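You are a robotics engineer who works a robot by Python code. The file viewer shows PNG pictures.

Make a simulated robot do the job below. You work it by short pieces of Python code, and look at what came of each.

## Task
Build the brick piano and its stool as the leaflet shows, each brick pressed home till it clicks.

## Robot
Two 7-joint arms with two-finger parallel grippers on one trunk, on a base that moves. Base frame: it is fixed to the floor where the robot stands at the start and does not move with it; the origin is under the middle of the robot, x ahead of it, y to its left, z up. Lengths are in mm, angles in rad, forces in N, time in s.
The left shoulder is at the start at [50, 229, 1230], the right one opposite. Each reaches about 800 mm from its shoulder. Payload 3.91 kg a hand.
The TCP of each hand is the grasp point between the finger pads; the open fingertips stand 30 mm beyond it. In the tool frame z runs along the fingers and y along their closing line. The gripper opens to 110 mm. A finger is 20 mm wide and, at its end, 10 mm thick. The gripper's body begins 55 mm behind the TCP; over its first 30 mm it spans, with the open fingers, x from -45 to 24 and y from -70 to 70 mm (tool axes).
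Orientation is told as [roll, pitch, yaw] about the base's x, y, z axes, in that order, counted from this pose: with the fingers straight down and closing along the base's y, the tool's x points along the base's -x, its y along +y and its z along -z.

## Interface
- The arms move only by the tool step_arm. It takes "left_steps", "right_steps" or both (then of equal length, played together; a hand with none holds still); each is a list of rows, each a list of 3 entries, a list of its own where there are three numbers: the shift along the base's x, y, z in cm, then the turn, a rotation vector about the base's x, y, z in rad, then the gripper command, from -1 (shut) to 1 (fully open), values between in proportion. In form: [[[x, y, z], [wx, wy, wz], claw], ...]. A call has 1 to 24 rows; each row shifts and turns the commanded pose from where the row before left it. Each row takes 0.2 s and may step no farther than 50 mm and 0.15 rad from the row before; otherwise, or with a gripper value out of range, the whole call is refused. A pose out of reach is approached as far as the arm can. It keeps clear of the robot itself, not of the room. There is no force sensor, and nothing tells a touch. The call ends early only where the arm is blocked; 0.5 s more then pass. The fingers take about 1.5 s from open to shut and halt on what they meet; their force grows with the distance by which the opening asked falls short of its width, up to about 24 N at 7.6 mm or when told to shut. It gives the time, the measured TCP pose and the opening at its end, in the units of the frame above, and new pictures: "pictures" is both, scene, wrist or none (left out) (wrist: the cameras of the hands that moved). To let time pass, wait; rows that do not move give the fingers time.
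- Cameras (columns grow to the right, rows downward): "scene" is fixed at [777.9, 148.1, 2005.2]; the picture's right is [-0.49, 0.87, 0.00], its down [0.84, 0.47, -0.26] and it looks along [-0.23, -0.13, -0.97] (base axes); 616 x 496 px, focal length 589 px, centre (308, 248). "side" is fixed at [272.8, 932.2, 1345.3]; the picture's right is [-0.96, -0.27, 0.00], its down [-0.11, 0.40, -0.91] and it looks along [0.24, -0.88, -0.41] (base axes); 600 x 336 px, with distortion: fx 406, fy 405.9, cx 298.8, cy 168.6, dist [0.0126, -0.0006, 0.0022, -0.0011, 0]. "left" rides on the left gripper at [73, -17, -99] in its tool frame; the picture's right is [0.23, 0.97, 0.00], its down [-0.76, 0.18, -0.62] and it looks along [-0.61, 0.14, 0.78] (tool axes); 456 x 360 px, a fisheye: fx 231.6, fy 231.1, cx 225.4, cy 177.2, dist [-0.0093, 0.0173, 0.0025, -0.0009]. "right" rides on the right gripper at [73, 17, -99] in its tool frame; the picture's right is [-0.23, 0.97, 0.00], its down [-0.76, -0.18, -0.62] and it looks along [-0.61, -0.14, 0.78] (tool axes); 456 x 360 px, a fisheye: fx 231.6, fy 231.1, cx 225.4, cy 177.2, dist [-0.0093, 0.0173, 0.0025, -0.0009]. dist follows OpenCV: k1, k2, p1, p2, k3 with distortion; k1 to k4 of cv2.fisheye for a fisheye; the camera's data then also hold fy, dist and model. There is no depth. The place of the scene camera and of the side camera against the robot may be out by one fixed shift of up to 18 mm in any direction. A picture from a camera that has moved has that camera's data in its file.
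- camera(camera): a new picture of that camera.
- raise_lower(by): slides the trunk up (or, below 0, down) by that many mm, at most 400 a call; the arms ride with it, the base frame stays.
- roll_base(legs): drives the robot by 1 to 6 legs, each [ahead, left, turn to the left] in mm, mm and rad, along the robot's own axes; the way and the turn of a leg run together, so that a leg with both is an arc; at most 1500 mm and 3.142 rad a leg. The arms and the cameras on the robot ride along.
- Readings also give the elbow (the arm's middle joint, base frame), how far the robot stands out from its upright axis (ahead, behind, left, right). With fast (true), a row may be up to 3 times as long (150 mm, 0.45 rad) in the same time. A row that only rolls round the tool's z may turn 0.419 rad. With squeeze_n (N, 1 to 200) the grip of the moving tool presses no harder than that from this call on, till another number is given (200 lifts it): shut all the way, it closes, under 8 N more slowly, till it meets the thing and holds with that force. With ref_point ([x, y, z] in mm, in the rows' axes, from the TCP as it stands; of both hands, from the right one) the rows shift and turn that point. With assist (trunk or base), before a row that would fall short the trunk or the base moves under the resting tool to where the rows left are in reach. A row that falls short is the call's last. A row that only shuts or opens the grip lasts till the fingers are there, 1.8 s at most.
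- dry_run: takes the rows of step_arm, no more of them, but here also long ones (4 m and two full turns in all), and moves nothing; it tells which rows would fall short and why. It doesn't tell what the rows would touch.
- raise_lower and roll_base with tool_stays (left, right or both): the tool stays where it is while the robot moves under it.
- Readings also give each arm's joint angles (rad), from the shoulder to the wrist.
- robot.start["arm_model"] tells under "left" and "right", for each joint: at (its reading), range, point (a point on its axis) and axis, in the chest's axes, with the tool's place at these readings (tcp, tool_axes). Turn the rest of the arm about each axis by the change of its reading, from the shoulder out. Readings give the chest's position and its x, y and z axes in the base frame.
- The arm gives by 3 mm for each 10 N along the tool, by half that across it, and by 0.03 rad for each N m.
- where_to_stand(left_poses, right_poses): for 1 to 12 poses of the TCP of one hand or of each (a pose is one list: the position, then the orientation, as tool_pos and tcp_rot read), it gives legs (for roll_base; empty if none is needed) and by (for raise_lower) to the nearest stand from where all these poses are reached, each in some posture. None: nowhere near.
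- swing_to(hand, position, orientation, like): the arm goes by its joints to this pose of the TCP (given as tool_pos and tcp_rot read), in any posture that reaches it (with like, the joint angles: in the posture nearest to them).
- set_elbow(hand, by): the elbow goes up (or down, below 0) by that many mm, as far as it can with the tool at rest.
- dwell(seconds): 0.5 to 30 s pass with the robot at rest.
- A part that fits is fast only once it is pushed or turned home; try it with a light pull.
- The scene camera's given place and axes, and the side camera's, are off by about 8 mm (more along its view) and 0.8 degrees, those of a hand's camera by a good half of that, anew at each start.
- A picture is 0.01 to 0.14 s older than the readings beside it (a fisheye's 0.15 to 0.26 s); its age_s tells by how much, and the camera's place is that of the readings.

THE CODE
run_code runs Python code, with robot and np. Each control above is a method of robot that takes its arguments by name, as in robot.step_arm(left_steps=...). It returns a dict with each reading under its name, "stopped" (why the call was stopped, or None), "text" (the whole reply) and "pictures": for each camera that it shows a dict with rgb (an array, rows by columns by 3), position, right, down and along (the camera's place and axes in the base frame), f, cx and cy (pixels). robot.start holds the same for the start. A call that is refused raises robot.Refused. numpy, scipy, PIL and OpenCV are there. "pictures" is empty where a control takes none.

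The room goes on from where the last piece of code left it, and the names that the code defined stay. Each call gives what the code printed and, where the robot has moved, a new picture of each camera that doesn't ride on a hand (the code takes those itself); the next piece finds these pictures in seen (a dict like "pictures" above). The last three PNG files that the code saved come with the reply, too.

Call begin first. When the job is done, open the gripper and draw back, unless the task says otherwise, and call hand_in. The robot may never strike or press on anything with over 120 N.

Request:
begin()

```text
The code runs in /workdir/runs/start0.
time: 0.0
left_tool_pos: [385.1, 158.5, 1226.1]
left_tcp_rot: [0.001, -0.003, 0.001]
left_gripper_width: 109.7
left_joint angles: [1.798, 0.709, -1.225, 1.894, -1.229, 1.97, -1.855]
left_elbow: [290.3, 416.6, 1292.3]
right_tool_pos: [323.3, -143.8, 1208.1]
right_tcp_rot: [0.001, -0.001, -0.001]
right_gripper_width: 110.1
right_joint angles: [1.81, 0.735, -1.216, 2.128, 2.014, -1.895, 1.501]
right_elbow: [282.3, -422.0, 1295.7]
trunk travel left (down, up): [-450.0, 53.0]
robot x, y, heading: [3.5, 0.5, -0.001]
stands out: [430.0, 295.0, 483.0, 490.0]
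chest position: [-0.4, 0.5, 1231.0]
chest axes: [[1.0, 0.0, 0.0], [0.0, 1.0, 0.0], [0.0, 0.0, 1.0]]
at 0 s; pictures: scene, side
```

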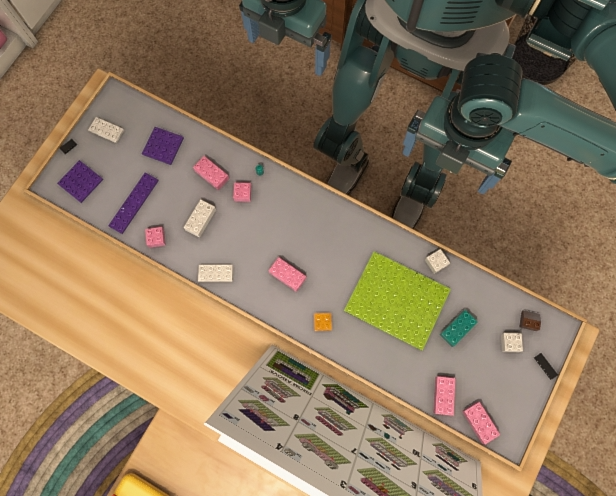

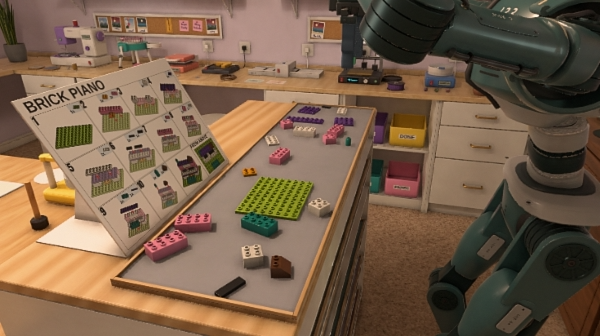

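```python
import os, json, time
from PIL import Image
print(os.getcwd())
print({k:(v if k not in('pictures','text') else '...') for k,v in robot.start.items()})
for c in ['left','right']:
    r=robot.camera(camera=c)
    p=r['pictures'][c]
    print({k:v for k,v in p.items() if k!='rgb'})
    Image.fromarray(p['rgb']).resize((912,720),Image.LANCZOS).save(f'{c}.png')
p=robot.start['pictures']['scene']
print({k:v for k,v in p.items() if k!='rgb'})
Image.fromarray(p['rgb']).resize((1848,1488),Image.LANCZOS).save('scene.png')
p=robot.start['pictures']['side']
print({k:v for k,v in p.items() if k!='rgb'})
```

```text
/workdir/runs/start0
{'stopped': None, 'text': '...', 'time': 0.0, 'left_tool_pos': [385.1, 158.5, 1226.1], 'left_tcp_rot': [0.001, -0.003, 0.001], 'left_gripper_width': 109.7, 'left_joint angles': [1.798, 0.709, -1.225, 1.894, -1.229, 1.97, -1.855], 'left_elbow': [290.3, 416.6, 1292.3], 'right_tool_pos': [323.3, -143.8, 1208.1], 'right_tcp_rot': [0.001, -0.001, -0.001], 'right_gripper_width': 110.1, 'right_joint angles': [1.81, 0.735, -1.216, 2.128, 2.014, -1.895, 1.501], 'right_elbow': [282.3, -422.0, 1295.7], 'trunk travel left (down, up)': [-450.0, 53.0], 'robot x, y, heading': [3.5, 0.5, -0.001], 'stands out': [430.0, 295.0, 483.0, 490.0], 'chest position': [-0.4, 0.5, 1231.0], 'chest axes': [[1.0, 0.0, 0.0], [0.0, 1.0, 0.0], [0.0, 0.0, 1.0]], 'pictures': '...', 'arm_model': {'left': {'at': [1.79786, 0.70895, -1.2254, 1.89351, -1.22836, 1.9703, -1.85528], 'range': [[-1.15192, 2.96706], [-0.40143, 2.56563], [-2.56563, 2.56563], [0.03491, 2.51327], [-2.86234, 2.86234], [-2.00713, 2.00713], [-3.00197, 3.00197]], 'point': [[50.0, 164.6, 0.0], [50.0, 229.0, 0.0], [118.8, 289.5, 15.9], [289.7, 416.5, 62.3], [331.9, 339.5, 105.9], [384.8, 159.2, 185.4], [384.8, 159.2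, 130.4]], 'axis': [[0.0, -1.0, 0.0], [-0.2251, 0.0, 0.9743], [-0.7395, -0.6511, -0.1709], [0.4266, -0.257, -0.8671], [-0.2592, 0.8838, -0.3895], [0.9594, 0.282, 0.0013], [-0.0014, 0.0002, 1.0]], 'slides': [False, False, False, False, False, False, False], 'tcp': [385.0, 159.2, -4.6], 'tool_axes': [[-1.0, -0.0013, -0.0014], [-0.0013, 1.0, -0.0002], [0.0014, -0.0002, -1.0]]}, 'right': {'at': [1.81008, 0.73426, -1.21702, 2.12773, 2.01359, -1.89508, 1.50046], 'range': [[-1.15192, 2.96706], [-0.40143, 2.56563], [-2.56563, 2.56563], [0.03491, 2.51327], [-2.86234, 2.86234], [-2.00713, 2.00713], [-3.00197, 3.00197]], 'point': [[50.0, -164.6, 0.0], [50.0, -229.0, 0.0], [117.1, -291.3, 16.4], [284.1, -422.8, 64.2], [308.5, -336.0, 103.0], [322.2, -143.2, 168.1], [322.2, -143.2, 113.1]], 'axis': [[0.0, -1.0, 0.0], [0.2369, 0.0, -0.9715], [0.7212, -0.67, 0.1759], [-0.4477, -0.2571, 0.8564], [0.0675, 0.9453, 0.3191], [0.9975, -0.0712, -0.0001], [-0.0001, 0.0004, -1.0]], 'slides': [False, False, False, False, False, False, False], 'tcp': [322.2, -143.1, -21.9], 'tool_axes': [[-1.0, 0.0009, 0.0001], [0.0009, 1.0, 0.0004], [-0.0001, 0.0004, -1.0]]}}}
{'position': array([ 311.6,  142.4, 1323.6]), 'right': array([-2.283e-01,  9.736e-01, -6.000e-04]), 'down': array([0.7609, 0.1788, 0.6237]), 'along': array([ 0.6074,  0.1419, -0.7816]), 'f': 231.6, 'cx': 225.4, 'cy': 177.2, 'fy': 231.1, 'dist': array([-0.0093,  0.0173,  0.0025, -0.0009]), 'model': 'fisheye', 'age_s': 0.225}
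{'position': array([ 249.1, -125.8, 1306.2]), 'right': array([ 2.295e-01,  9.733e-01, -1.000e-04]), 'down': array([ 0.7613, -0.1794,  0.623 ]), 'along': array([ 0.6064, -0.1431, -0.7822]), 'f': 231.6, 'cx': 225.4, 'cy': 177.2, 'fy': 231.1, 'dist': array([-0.0093,  0.0173,  0.0025, -0.0009]), 'model': 'fisheye', 'age_s': 0.172}
{'position': array([ 777.9,  148.1, 2005.2]), 'right': array([-0.4914,  0.8709,  0.    ]), 'down': array([ 0.8406,  0.4743, -0.2616]), 'along': array([-0.2278, -0.1285, -0.9652]), 'f': 588.6, 'cx': 308.0, 'cy': 248.0, 'age_s': 0.034}
{'position': array([ 272.8,  932.2, 1345.3]), 'right': array([-0.9642, -0.2653,  0.    ]), 'down': array([-0.1101,  0.4   , -0.9099]), 'along': array([ 0.2414, -0.8773, -0.4149]), 'f': 406.0, 'cx': 298.8, 'cy': 168.6, 'fy': 405.9, 'dist': array([ 0.0126, -0.0006,  0.0022, -0.0011,  0.    ]), 'model': 'radial', 'age_s': 0.022}
at 0 s; pictures: left.png, right.png, scene.png
```

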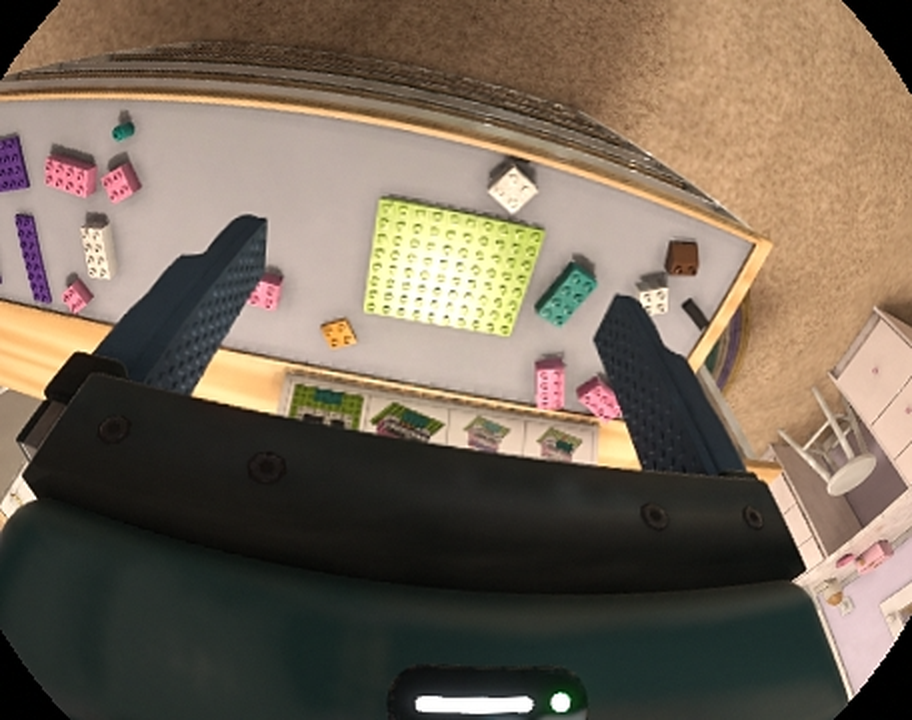

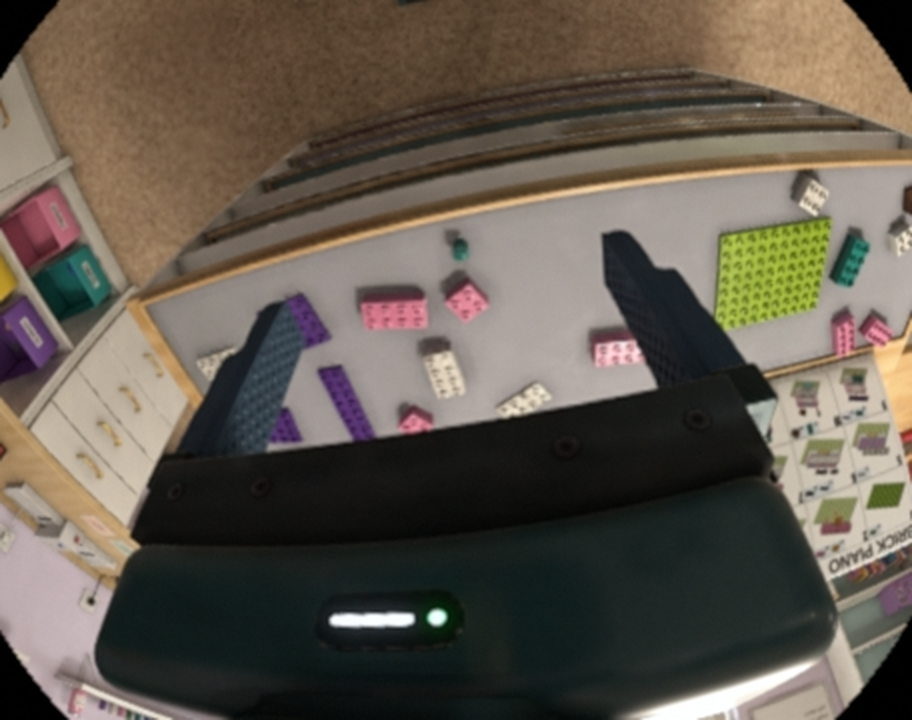

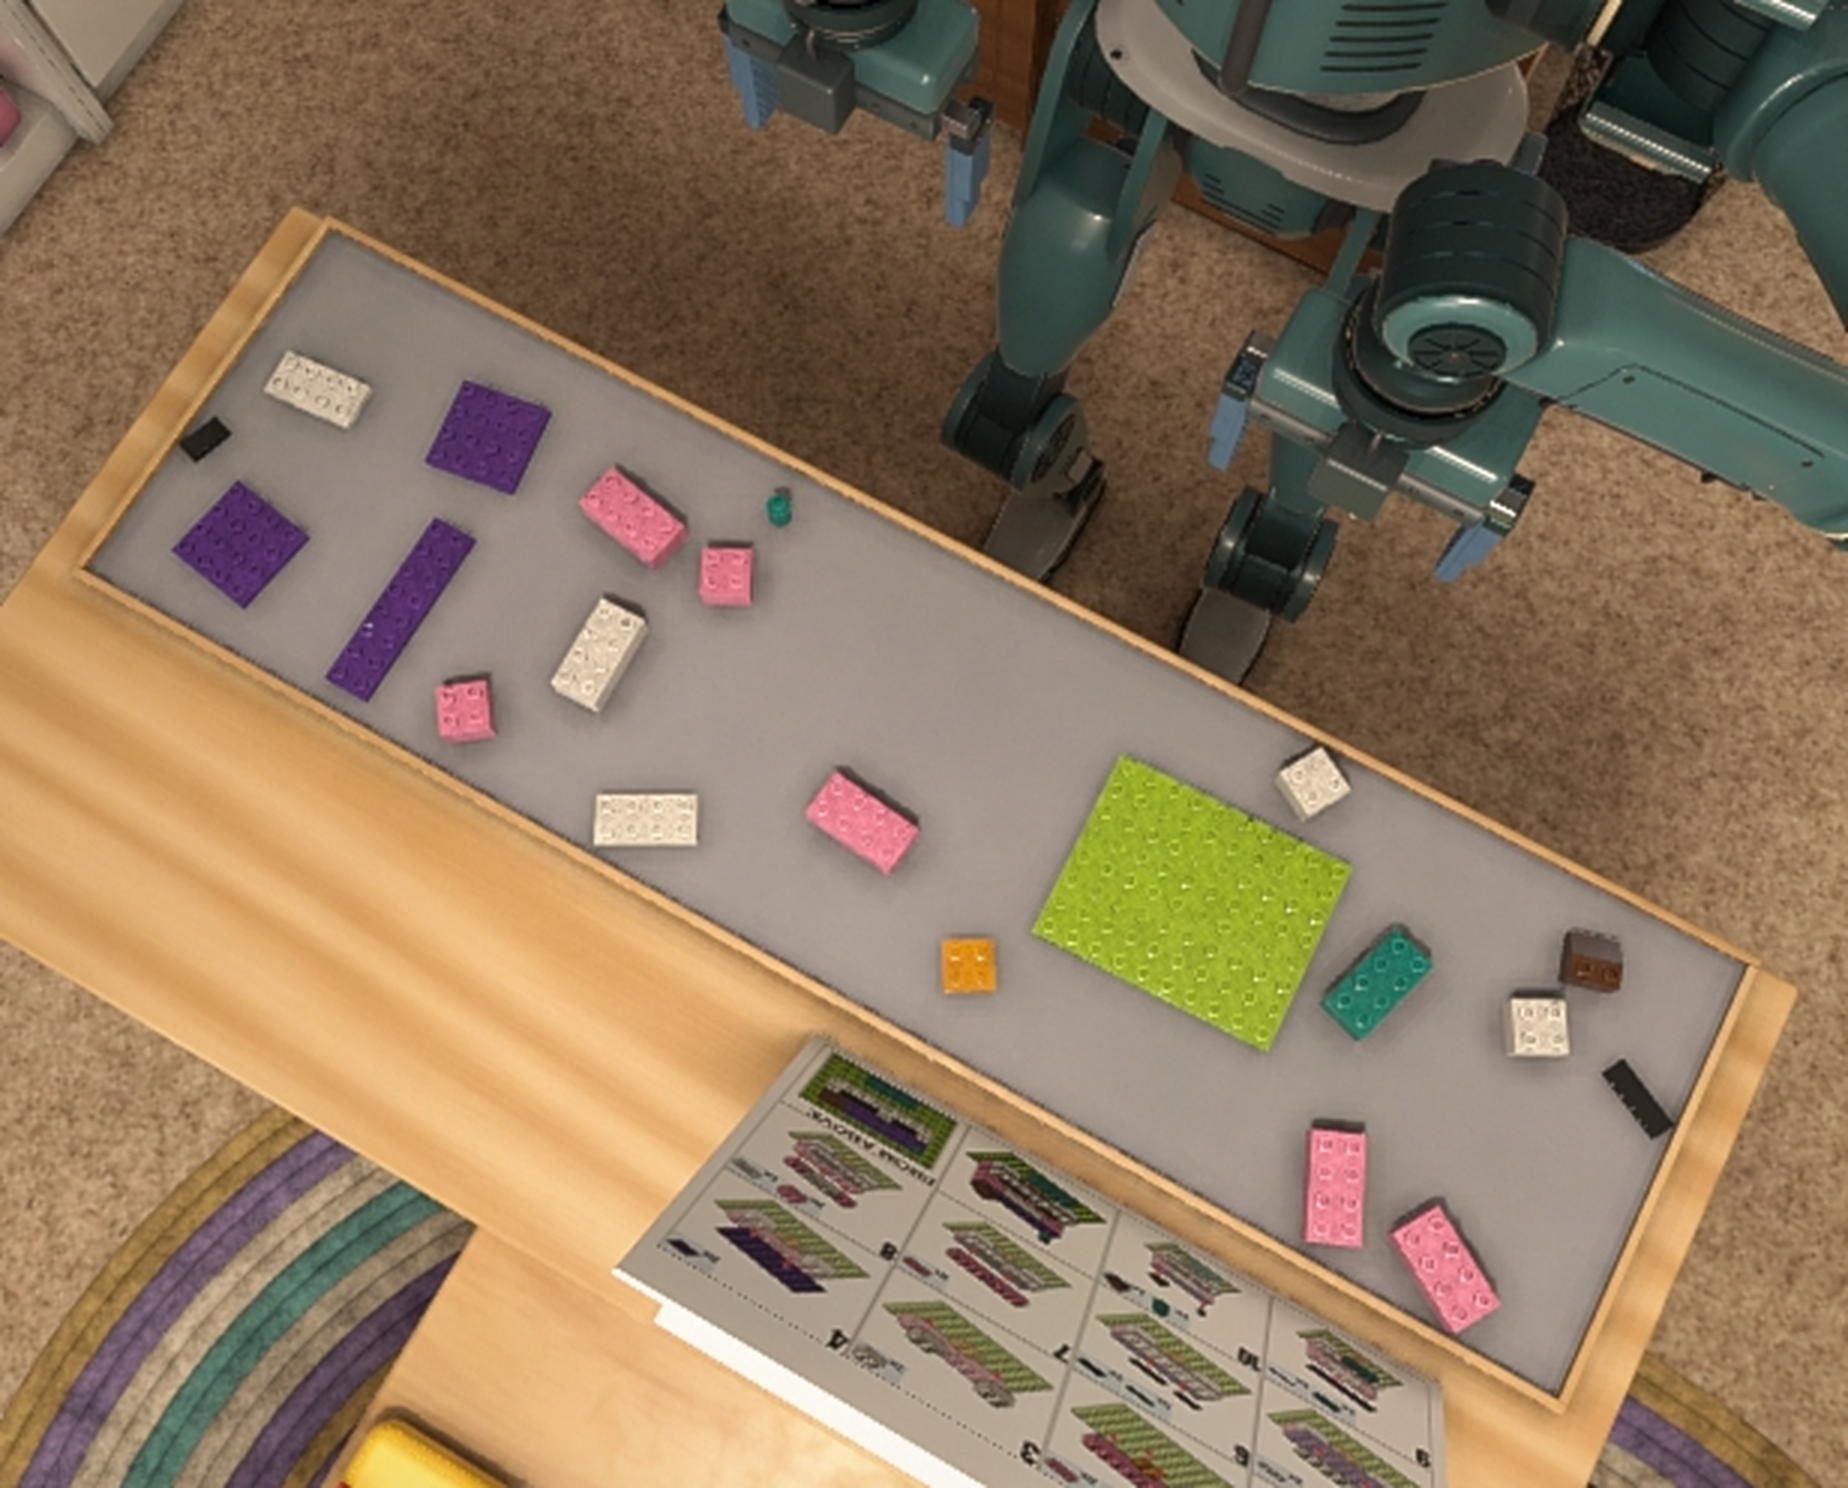

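```python
lib = r'''
import numpy as np, cv2, time
from PIL import Image, ImageDraw
from scipy.spatial.transform import Rotation as Rot
from scipy.optimize import least_squares
def camR(p):
    R=np.array([p['right'],p['down'],p['along']],float)
    u,s,vt=np.linalg.svd(R); return u@vt
def proj(p,X):
    X=np.asarray(X,float); sh=X.shape[:-1]; X=X.reshape(-1,3)
    c=(X-p['position'])@camR(p).T
    fx=p['f']; fy=p.get('fy',fx)
    m=p.get('model')
    if m=='fisheye':
        r=np.hypot(c[:,0],c[:,1])+1e-12; th=np.arctan2(r,c[:,2]); k=p['dist']
        td=th*(1+k[0]*th**2+k[1]*th**4+k[2]*th**6+k[3]*th**8)
        u=fx*td*c[:,0]/r+p['cx']; v=fy*td*c[:,1]/r+p['cy']
    else:
        x=c[:,0]/c[:,2]; y=c[:,1]/c[:,2]
        if m=='radial':
            k1,k2,p1,p2,k3=p['dist']; r2=x*x+y*y; g=1+k1*r2+k2*r2*r2+k3*r2**3
            x,y=x*g+2*p1*x*y+p2*(r2+2*x*x), y*g+p1*(r2+2*y*y)+2*p2*x*y
        u=fx*x+p['cx']; v=fy*y+p['cy']
    return np.stack([u,v],-1).reshape(sh+(2,))
def ray(p,uv):
    uv=np.asarray(uv,float); sh=uv.shape[:-1]; uv=uv.reshape(-1,2)
    fx=p['f']; fy=p.get('fy',fx)
    x=(uv[:,0]-p['cx'])/fx; y=(uv[:,1]-p['cy'])/fy
    m=p.get('model')
    if m=='fisheye':
        td=np.hypot(x,y)+1e-12; th=td.copy(); k=p['dist']
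        for i in range(10): th=td/(1+k[0]*th**2+k[1]*th**4+k[2]*th**6+k[3]*th**8)
        d=np.stack([np.sin(th)*x/td,np.sin(th)*y/td,np.cos(th)],-1)
    else:
        if m=='radial':
            k1,k2,p1,p2,k3=p['dist']; x0,y0=x.copy(),y.copy()
            for i in range(10):
                r2=x*x+y*y; g=1+k1*r2+k2*r2*r2+k3*r2**3
                x,y=(x0-2*p1*x*y-p2*(r2+2*x*x))/g,(y0-p1*(r2+2*y*y)-2*p2*x*y)/g
        d=np.stack([x,y,np.ones_like(x)],-1); d/=np.linalg.norm(d,axis=1,keepdims=True)
    return (d@camR(p)).reshape(sh+(3,))
def onz(p,uv,z):
    d=ray(p,uv); t=(z-p['position'][2])/d[...,2]
    return p['position']+d*t[...,None]
def tri(obs):
    A=np.zeros((3,3)); b=np.zeros(3)
    for p,uv in obs:
        d=ray(p,uv); M=np.eye(3)-np.outer(d,d); A+=M; b+=M@p['position']
    return np.linalg.solve(A,b)
def warp(p,O,ex,ey,w,h,interp=cv2.INTER_CUBIC):
    jj,ii=np.meshgrid(np.arange(w),np.arange(h))
    X=np.asarray(O,float)+jj[...,None]*np.asarray(ex,float)+ii[...,None]*np.asarray(ey,float)
    uv=proj(p,X).astype(np.float32)
    return cv2.remap(p['rgb'],uv[...,0],uv[...,1],interp)
def save(a,name,s=1):
    im=Image.fromarray(np.clip(a,0,255).astype(np.uint8))
    if s!=1: im=im.resize((int(im.width*s),int(im.height*s)),Image.LANCZOS)
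    im.save(name)
R0=np.diag([-1.,1.,-1.])
def rpy2R(rpy): return Rot.from_euler('xyz',rpy).as_matrix()@R0
def R2rpy(R): return Rot.from_matrix(R@R0.T).as_euler('xyz')
'''
open('lib.py','w').write(lib); exec(lib)
S0=robot.start['pictures']['scene']; D0=robot.start['pictures']['side']
L0=robot.camera(camera='left')['pictures']['left']; Rr0=robot.camera(camera='right')['pictures']['right']
for s,l,r,d in [((1123,756),(380,198),(721,234),(313,183)),((1351,866),(545,228),(831,219),(298,218)),((1268,1050),(511,336),(818,311),(235,211)),((1032,931),(364,312),(717,328),(262,177))]:
    s=(np.array(s)+.5)/3-.5; l=(np.array(l)+.5)/2-.5; r=(np.array(r)+.5)/2-.5
    print(tri([(S0,s),(D0,d)]).round(),tri([(L0,l),(Rr0,r)]).round(),tri([(S0,s),(D0,d),(L0,l),(Rr0,r)]).round())
for s,d in [((817,1038),(229,164)),((1440,1382),(127,256)),((614,1273),(164,58))]:
    s=(np.array(s)+.5)/3-.5
    print(tri([(S0,s),(D0,d)]).round())
save(D0['rgb'][40:280,0:260],'side.png',5)
```

```text
[466. 116. 926.] [467. 109. 906.] [464. 110. 918.]
[458. 273. 926.] [466. 272. 900.] [459. 266. 917.]
[587. 279. 926.] [595. 277. 907.] [588. 274. 918.]
[591. 119. 926.] [591. 113. 913.] [589. 114. 919.]
[713.  35. 911.]
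[709. 454. 917.]
[ 864.   36. 1179.]
at 0 s; pictures: side.png
```

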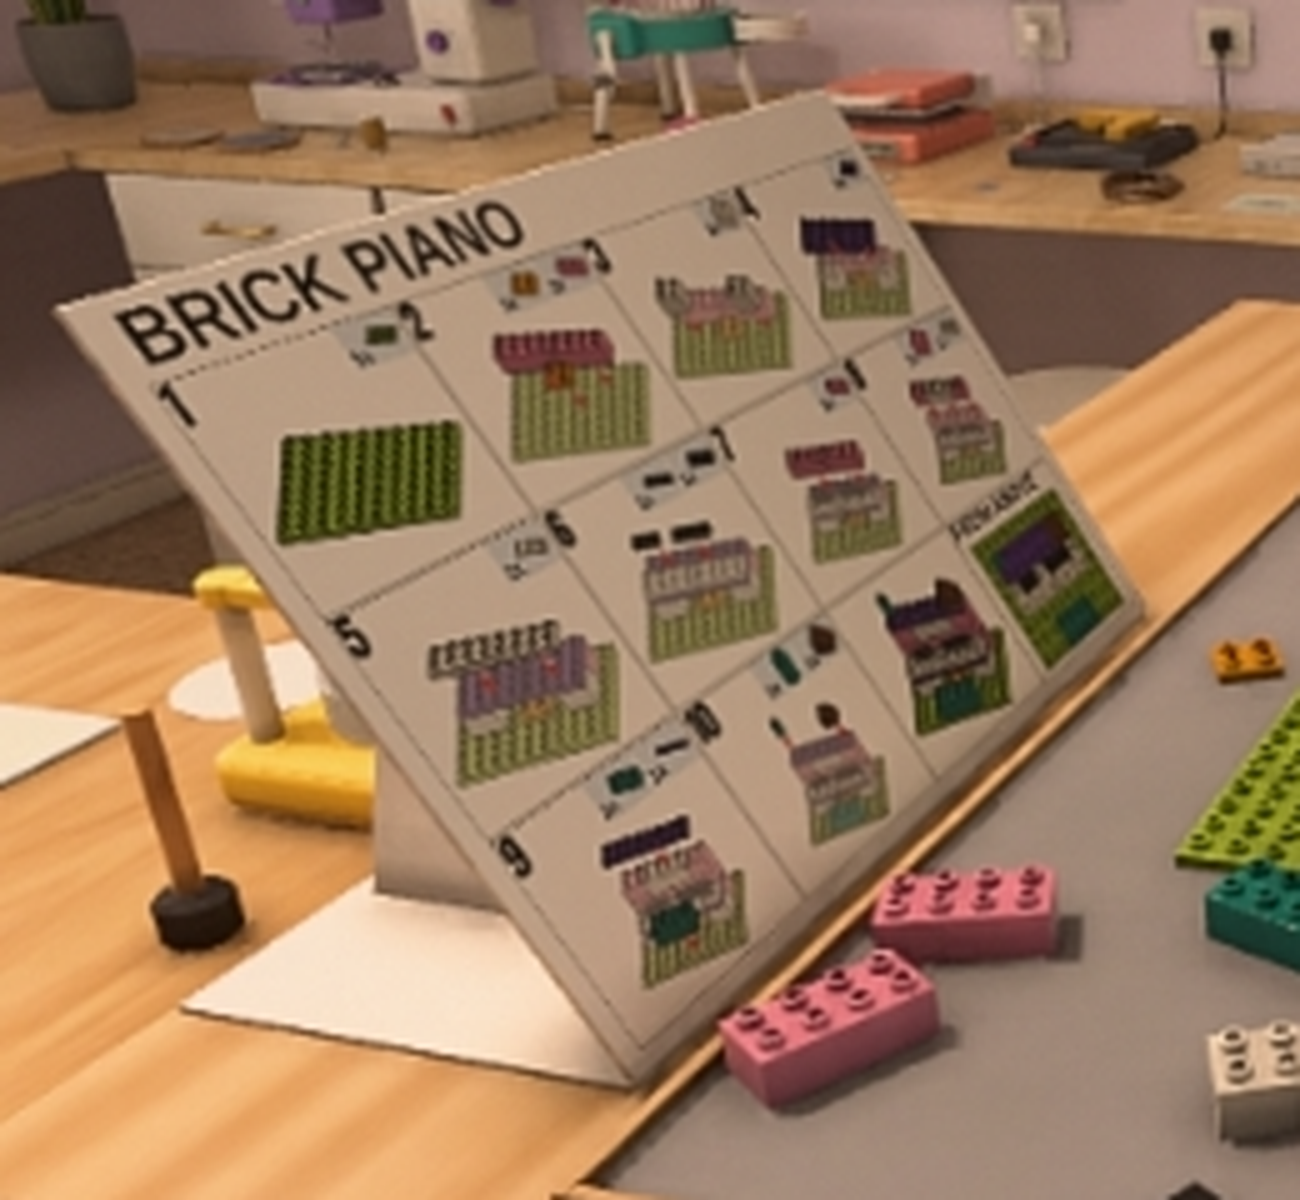

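```python
lib2 = r'''
ST={'r':robot.start}
CMD={h:[np.array(robot.start[h+'_tool_pos'],float),rpy2R(robot.start[h+'_tcp_rot']),1.0] for h in ('left','right')} if 'CMD' not in globals() else CMD
def meas(h,r=None):
    r=r or ST['r']; return np.array(r[h+'_tool_pos'],float),rpy2R(r[h+'_tcp_rot'])
def mkrows(h,pos=None,R=None,g=None,step=35,rstep=0.12,frm=None):
    p0,Ra,g0=frm or CMD[h]
    pos=p0 if pos is None else np.asarray(pos,float); R=Ra if R is None else R; g=g0 if g is None else g
    d=pos-p0; w=Rot.from_matrix(R@Ra.T).as_rotvec()
    n=max(1,int(np.ceil(max(np.linalg.norm(d)/step,np.linalg.norm(w)/rstep)-1e-9)))
    return [[[float(x) for x in d/n/10],[float(x) for x in w/n],float(g)] for i in range(n)],[pos.copy(),R.copy(),g]
def show(h,r=None):
    r=r or ST['r']
    p,R=meas(h,r); e=Rot.from_matrix(R@CMD[h][1].T).as_rotvec()
    print(f"{h} t={r['time']} pos={p} rot={r[h+'_tcp_rot']} w={r[h+'_gripper_width']} err={(p-CMD[h][0]).round(1)} rerr={e.round(3)} stop={r['stopped']}")
def move(h,pos=None,R=None,g=None,step=35,rstep=0.12,quiet=False,**kw):
    rows,new=mkrows(h,pos,R,g,step,rstep)
    for i in range(0,len(rows),24):
        r=robot.step_arm(**{h+'_steps':rows[i:i+24]},**kw); ST['r']=r
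        if r['stopped']:
            print('STOPPED',r['stopped'],r['text']); p,Rm=meas(h); CMD[h]=[p,Rm,new[2]]
            raise RuntimeError('stopped')
    CMD[h]=new
    if not quiet: show(h)
    return r
def dry(h,path):
    frm=CMD[h]; rows=[]
    for pos,R in path:
        rr,frm=mkrows(h,pos,R,None,step=2000,rstep=3.0,frm=frm); rows+=rr
    r=robot.dry_run(**{h+'_steps':rows}); return r['text']
PICS=[]
def shot(c,tag=''):
    r=robot.camera(camera=c); p=r['pictures'][c]; p['tag']=tag; p['cam']=c
    if c in('left','right'):
        rr=r if c+'_tool_pos' in r else ST['r']
        p['tcp'],p['R']=meas(c,rr); p['w']=rr[c+'_gripper_width']; p['cmd']=[CMD[c][0].copy(),CMD[c][1].copy()]
    PICS.append(p); p['id']=len(PICS)-1
    return p
'''
open('lib2.py','w').write(lib2); exec(lib2)
print(robot.camera(camera='left')['text'])
Rl=rpy2R([0,-0.85,0])
print(dry('left',[([560,240,1160],Rl)]))
```

```text
taken
every row is in reach
at 0 s; pictures: scene, side
```

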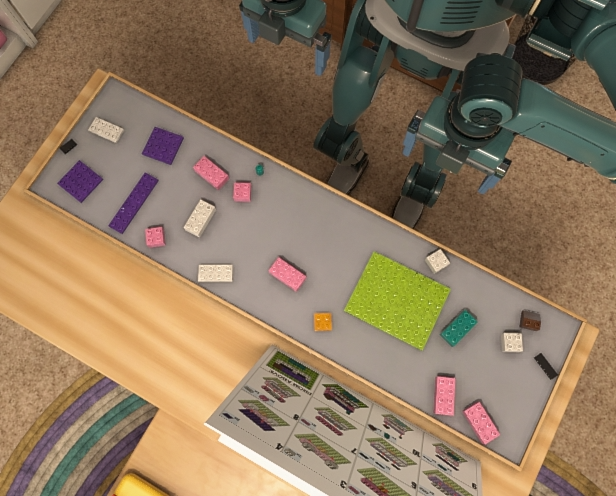

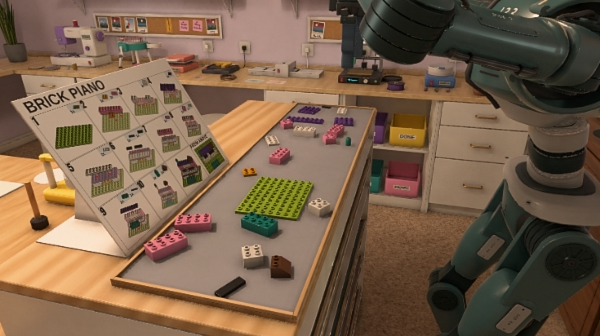

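```python
r=move('left',[590,240,1160],Rl)
print(r['text'])
p=shot('left','leaf0'); print(p['position'],p['tcp'])
save(p['rgb'][::-1,::-1],'a.png',3)
```

```text
left t=2.1 pos=[ 589.9  240.4 1159.7] rot=[0.002, -0.847, -0.002] w=109.7 err=[-0.1  0.4 -0.3] rerr=[ 0.001  0.003 -0.   ] stop=None
time: 2.1
left_tool_pos: [589.9, 240.4, 1159.7]
left_tcp_rot: [0.002, -0.847, -0.002]
left_gripper_width: 109.7
left_joint angles: [1.628, 0.927, -1.464, 1.84, -2.189, 1.204, -2.138]
left_elbow: [254.2, 461.7, 1244.7]
right_tool_pos: [323.2, -143.8, 1208.1]
right_tcp_rot: [0.001, -0.001, -0.001]
right_gripper_width: 110.1
right_joint angles: [1.812, 0.733, -1.216, 2.126, 2.016, -1.897, 1.501]
right_elbow: [282.3, -422.0, 1295.7]
left joints allow a turn about the tool's z of: [0.873, -5.76]
trunk travel left (down, up): [-450.0, 53.0]
robot x, y, heading: [3.5, 0.5, -0.001]
stands out: [619.0, 295.0, 529.0, 490.0]
chest position: [-0.3, -0.3, 1229.8]
chest axes: [[1.0, 0.0, 0.0001], [0.0, 1.0, 0.0], [-0.0001, 0.0, 1.0]]
[ 466.3  224.  1169.2] [ 589.9  240.4 1159.7]
at 2 s; pictures: scene, side, a.png
```

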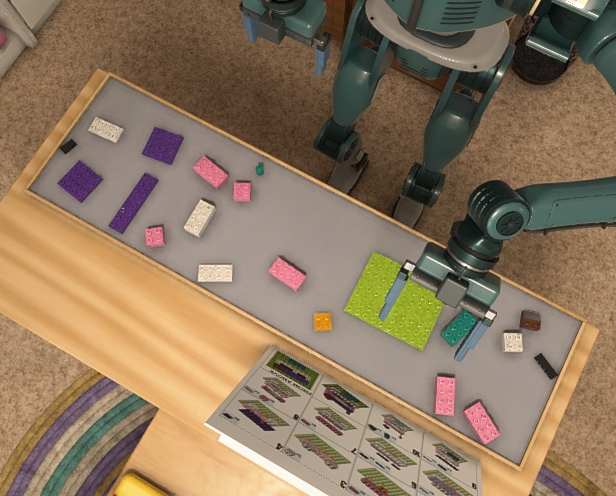

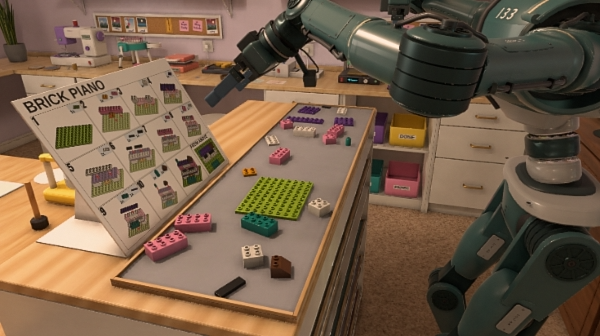

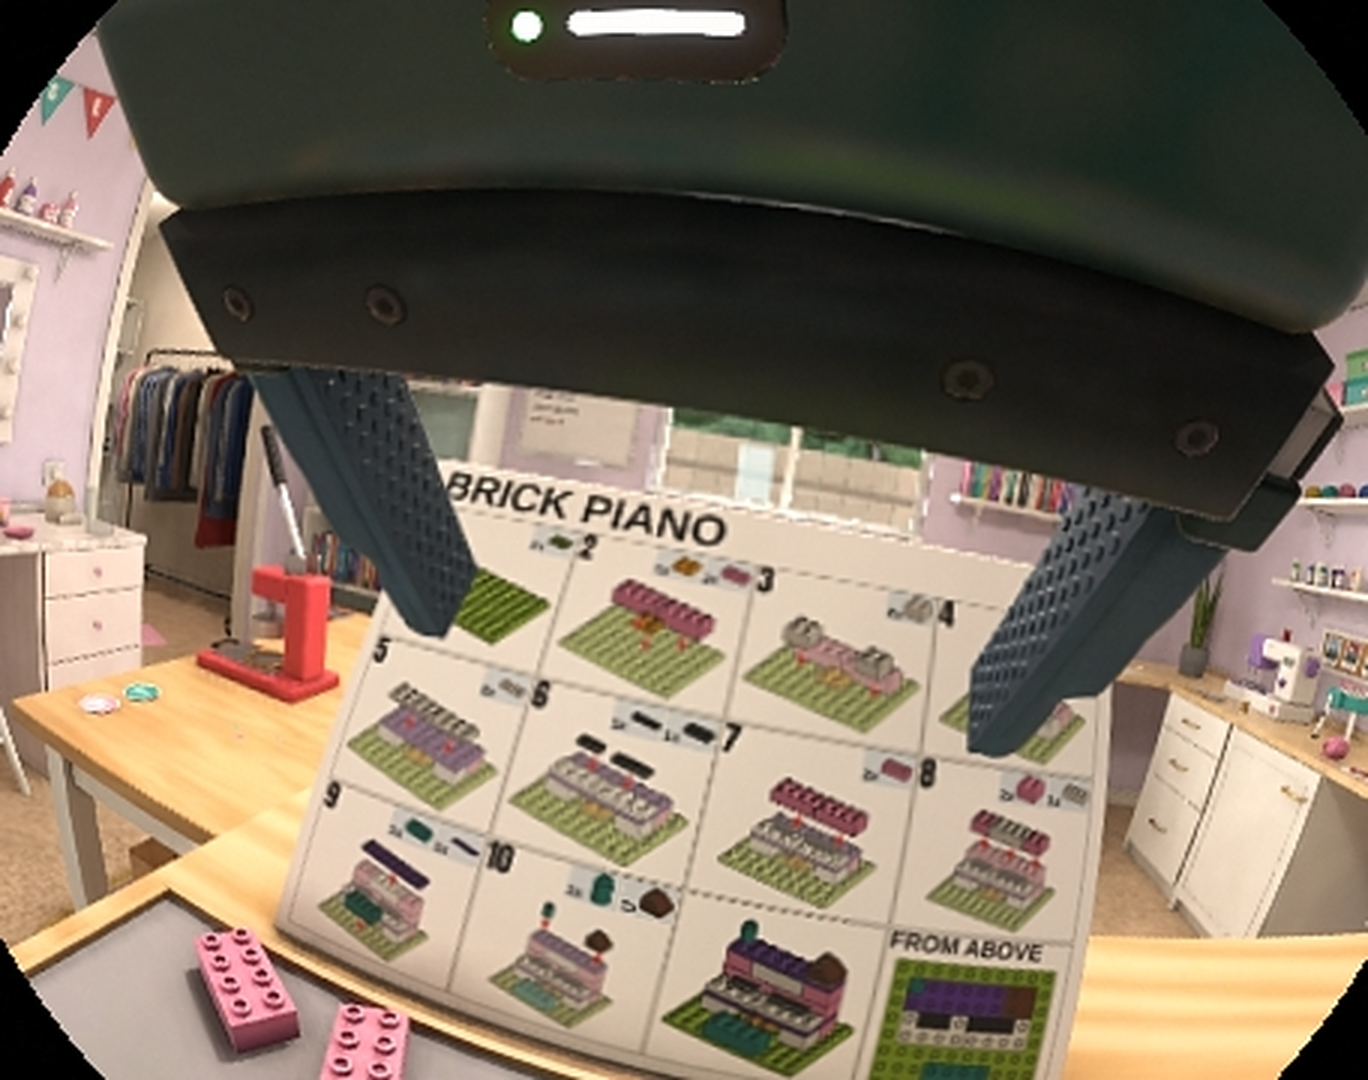

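```python
LO=np.array([711,454,912.]); LU=np.array([0,-1,0.]); LV=np.array([0.497,0,0.868]); LN=np.array([-0.868,0,0.497])
def leaf(p,u0=-20,u1=440,v0=-20,v1=330,s=0.35):
    return warp(p,LO+LU*u0+LV*v1,LU*s,-LV*s,int((u1-u0)/s),int((v1-v0)/s))
save(leaf(PICS[0]),'a.png')
Rl=rpy2R([0,-0.9,0])
move('left',[680,250,1110],Rl)
p=shot('left','leaf1'); print(p['position'],(p['position']-LO)@LN)
save(leaf(p),'b.png')
```

```text
left t=3.2 pos=[ 680.7  250.9 1108.6] rot=[0.0, -0.899, -0.001] w=109.7 err=[ 0.7  0.9 -1.4] rerr=[ 0.     0.001 -0.001] stop=None
[ 558.   234.7 1111.2] 231.80640000000002
at 3 s; pictures: scene, side, a.png, b.png
```

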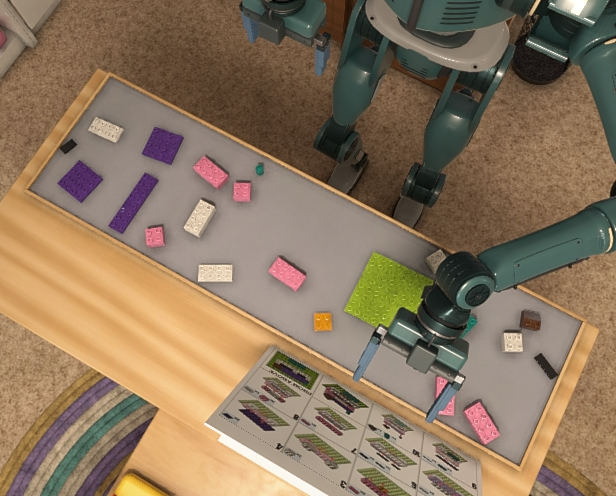

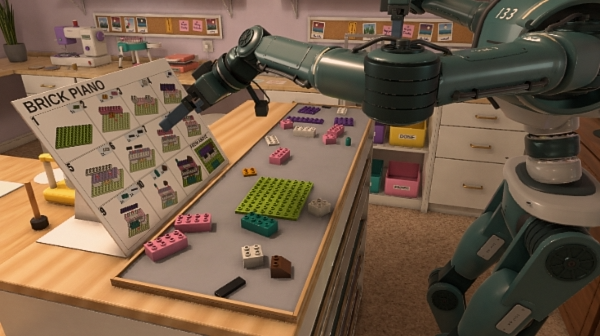

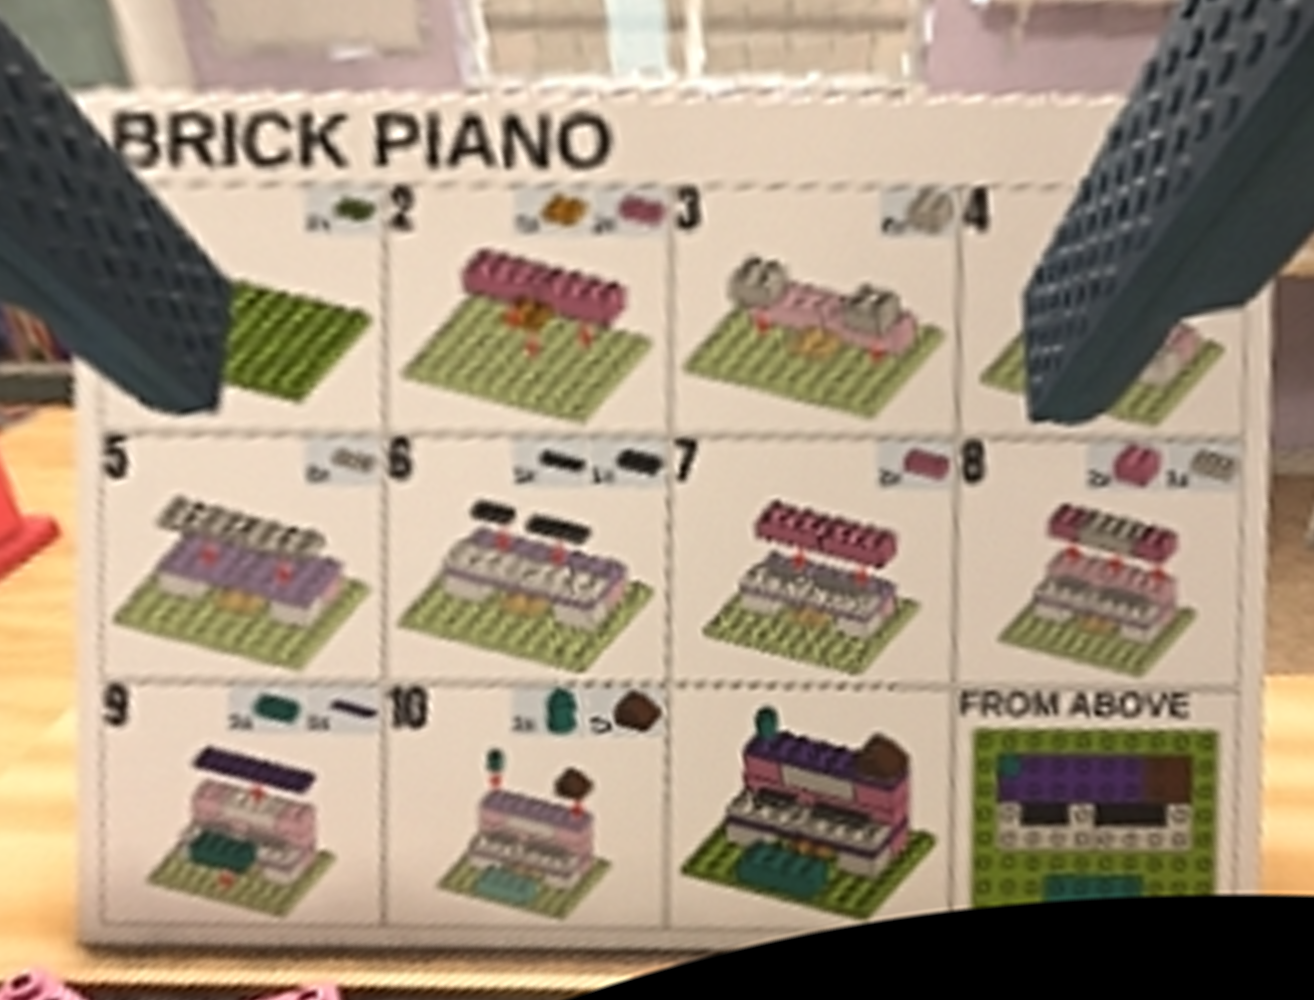

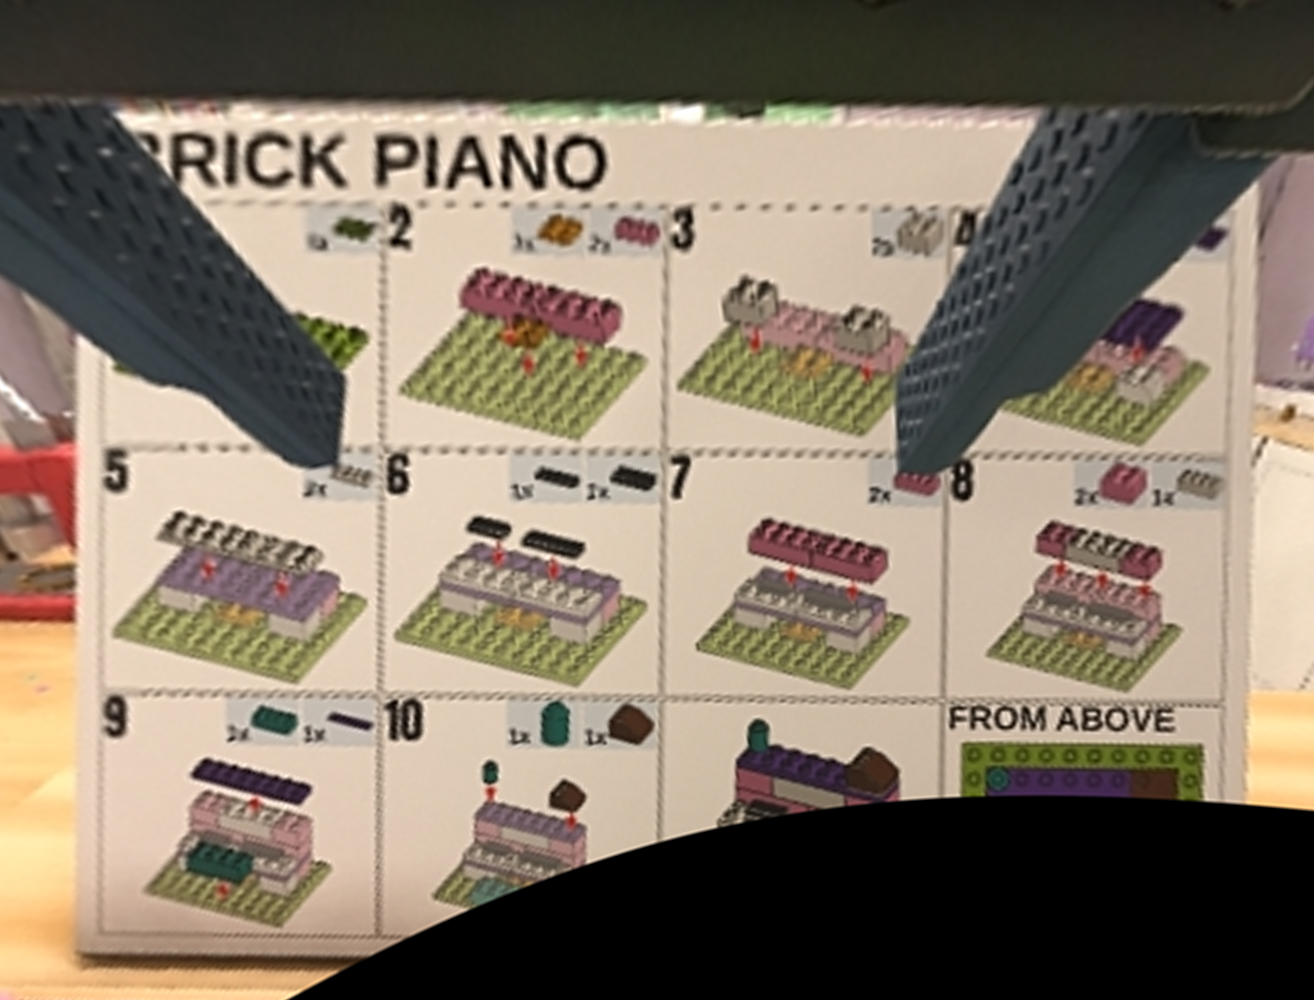

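```python
def lpt(x,y): return LO+LU*(-20+0.35*x)+LV*(330-0.35*y)
for a,b in [((386,437),(381,449)),((671,437),(665,453)),((384,684),(379,696)),((668,685),(661,697)),((955,688),(944,702)),((102,683),(102,692)),((102,923),(101,931)),((672,187),(667,207))]:
    X=tri([(PICS[0],proj(PICS[0],lpt(*a))),(PICS[1],proj(PICS[1],lpt(*b)))]); print(X.round(),((X-LO)@LN).round(1))
Rl=rpy2R([0,-1.0,0])
def leafpose(u,v,gap=32,R=Rl):
    # fingertips 'gap' from the sheet, camera looking at (u,v)
    T=LO+LU*u+LV*v
    cam=np.array([73,-17,-99.]); dirn=np.array([-0.36,0.09,0.93])
    d=R@dirn; tip=R@(np.array([0,0,30.])-cam)
    L=(gap-tip@LN)/(-d@LN)
    C=T-d*L
    return C-R@cam,L
for v in (215,129,43):
    for u in (64,163,262,361):
        print(u,v,leafpose(u,v)[0].round(),round(leafpose(u,v)[1]))
print(dry('left',[(leafpose(u,215)[0],Rl) for u in (163,262,361)]+[(leafpose(u,129)[0],Rl) for u in (361,262,163,64)]+[(leafpose(u,43)[0],Rl) for u in (64,163,262,361)]))
```

```text
[ 808.  344. 1061.] -10.1
[ 856.  242. 1048.] -58.0
[740. 333. 998.] 18.1
[ 700.  239. 1023.] 64.5
[773. 135. 975.] -22.2
[755. 438. 990.] 0.3
[710. 434. 921.] 5.7
[ 879.  241. 1139.] -33.4
64 215 [ 771.  391. 1141.] 174
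163 215 [ 771.  292. 1141.] 174
262 215 [ 771.  193. 1141.] 174
361 215 [ 771.   94. 1141.] 174
64 129 [ 728.  391. 1067.] 174
163 129 [ 728.  292. 1067.] 174
262 129 [ 728.  193. 1067.] 174
361 129 [ 728.   94. 1067.] 174
64 43 [685. 391. 992.] 174
163 43 [685. 292. 992.] 174
262 43 [685. 193. 992.] 174
361 43 [685.  94. 992.] 174
every row is in reach
at 3 s; pictures: scene, side
```

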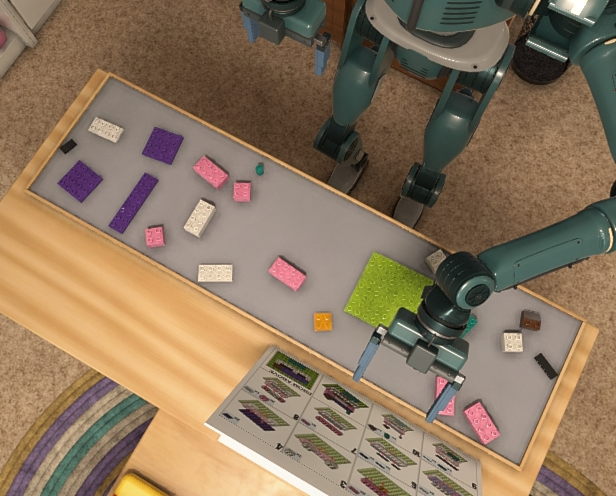

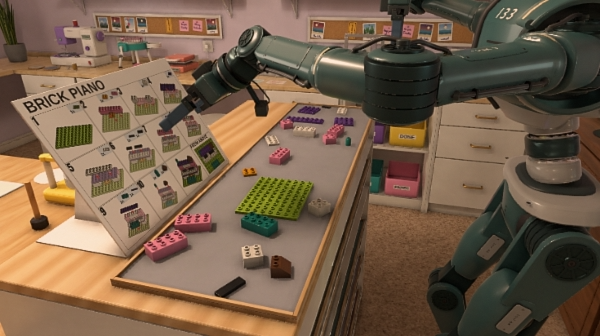

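```python
def look(h,tag=''):
    ST['r']=robot.dwell(seconds=0.5); return shot(h,tag)
LP={}
for u,v in [(163,215),(262,215)]:
    move('left',leafpose(u,v,50)[0],Rl)
    LP[(u,v,50)]=look('left')
save(leaf(LP[(163,215,50)]),'a.png'); save(leaf(LP[(262,215,50)]),'b.png')
```

```text
left t=4.3 pos=[ 753.3  291.4 1144.2] rot=[0.004, -0.994, -0.006] w=109.7 err=[ 1.   0.7 -0.8] rerr=[ 0.002  0.006 -0.003] stop=None
left t=5.8 pos=[ 751.5  191.5 1143.3] rot=[0.006, -0.996, -0.003] w=109.7 err=[-0.8 -0.2 -1.7] rerr=[0.003 0.004 0.002] stop=None
at 6 s; pictures: scene, side, a.png, b.png
```

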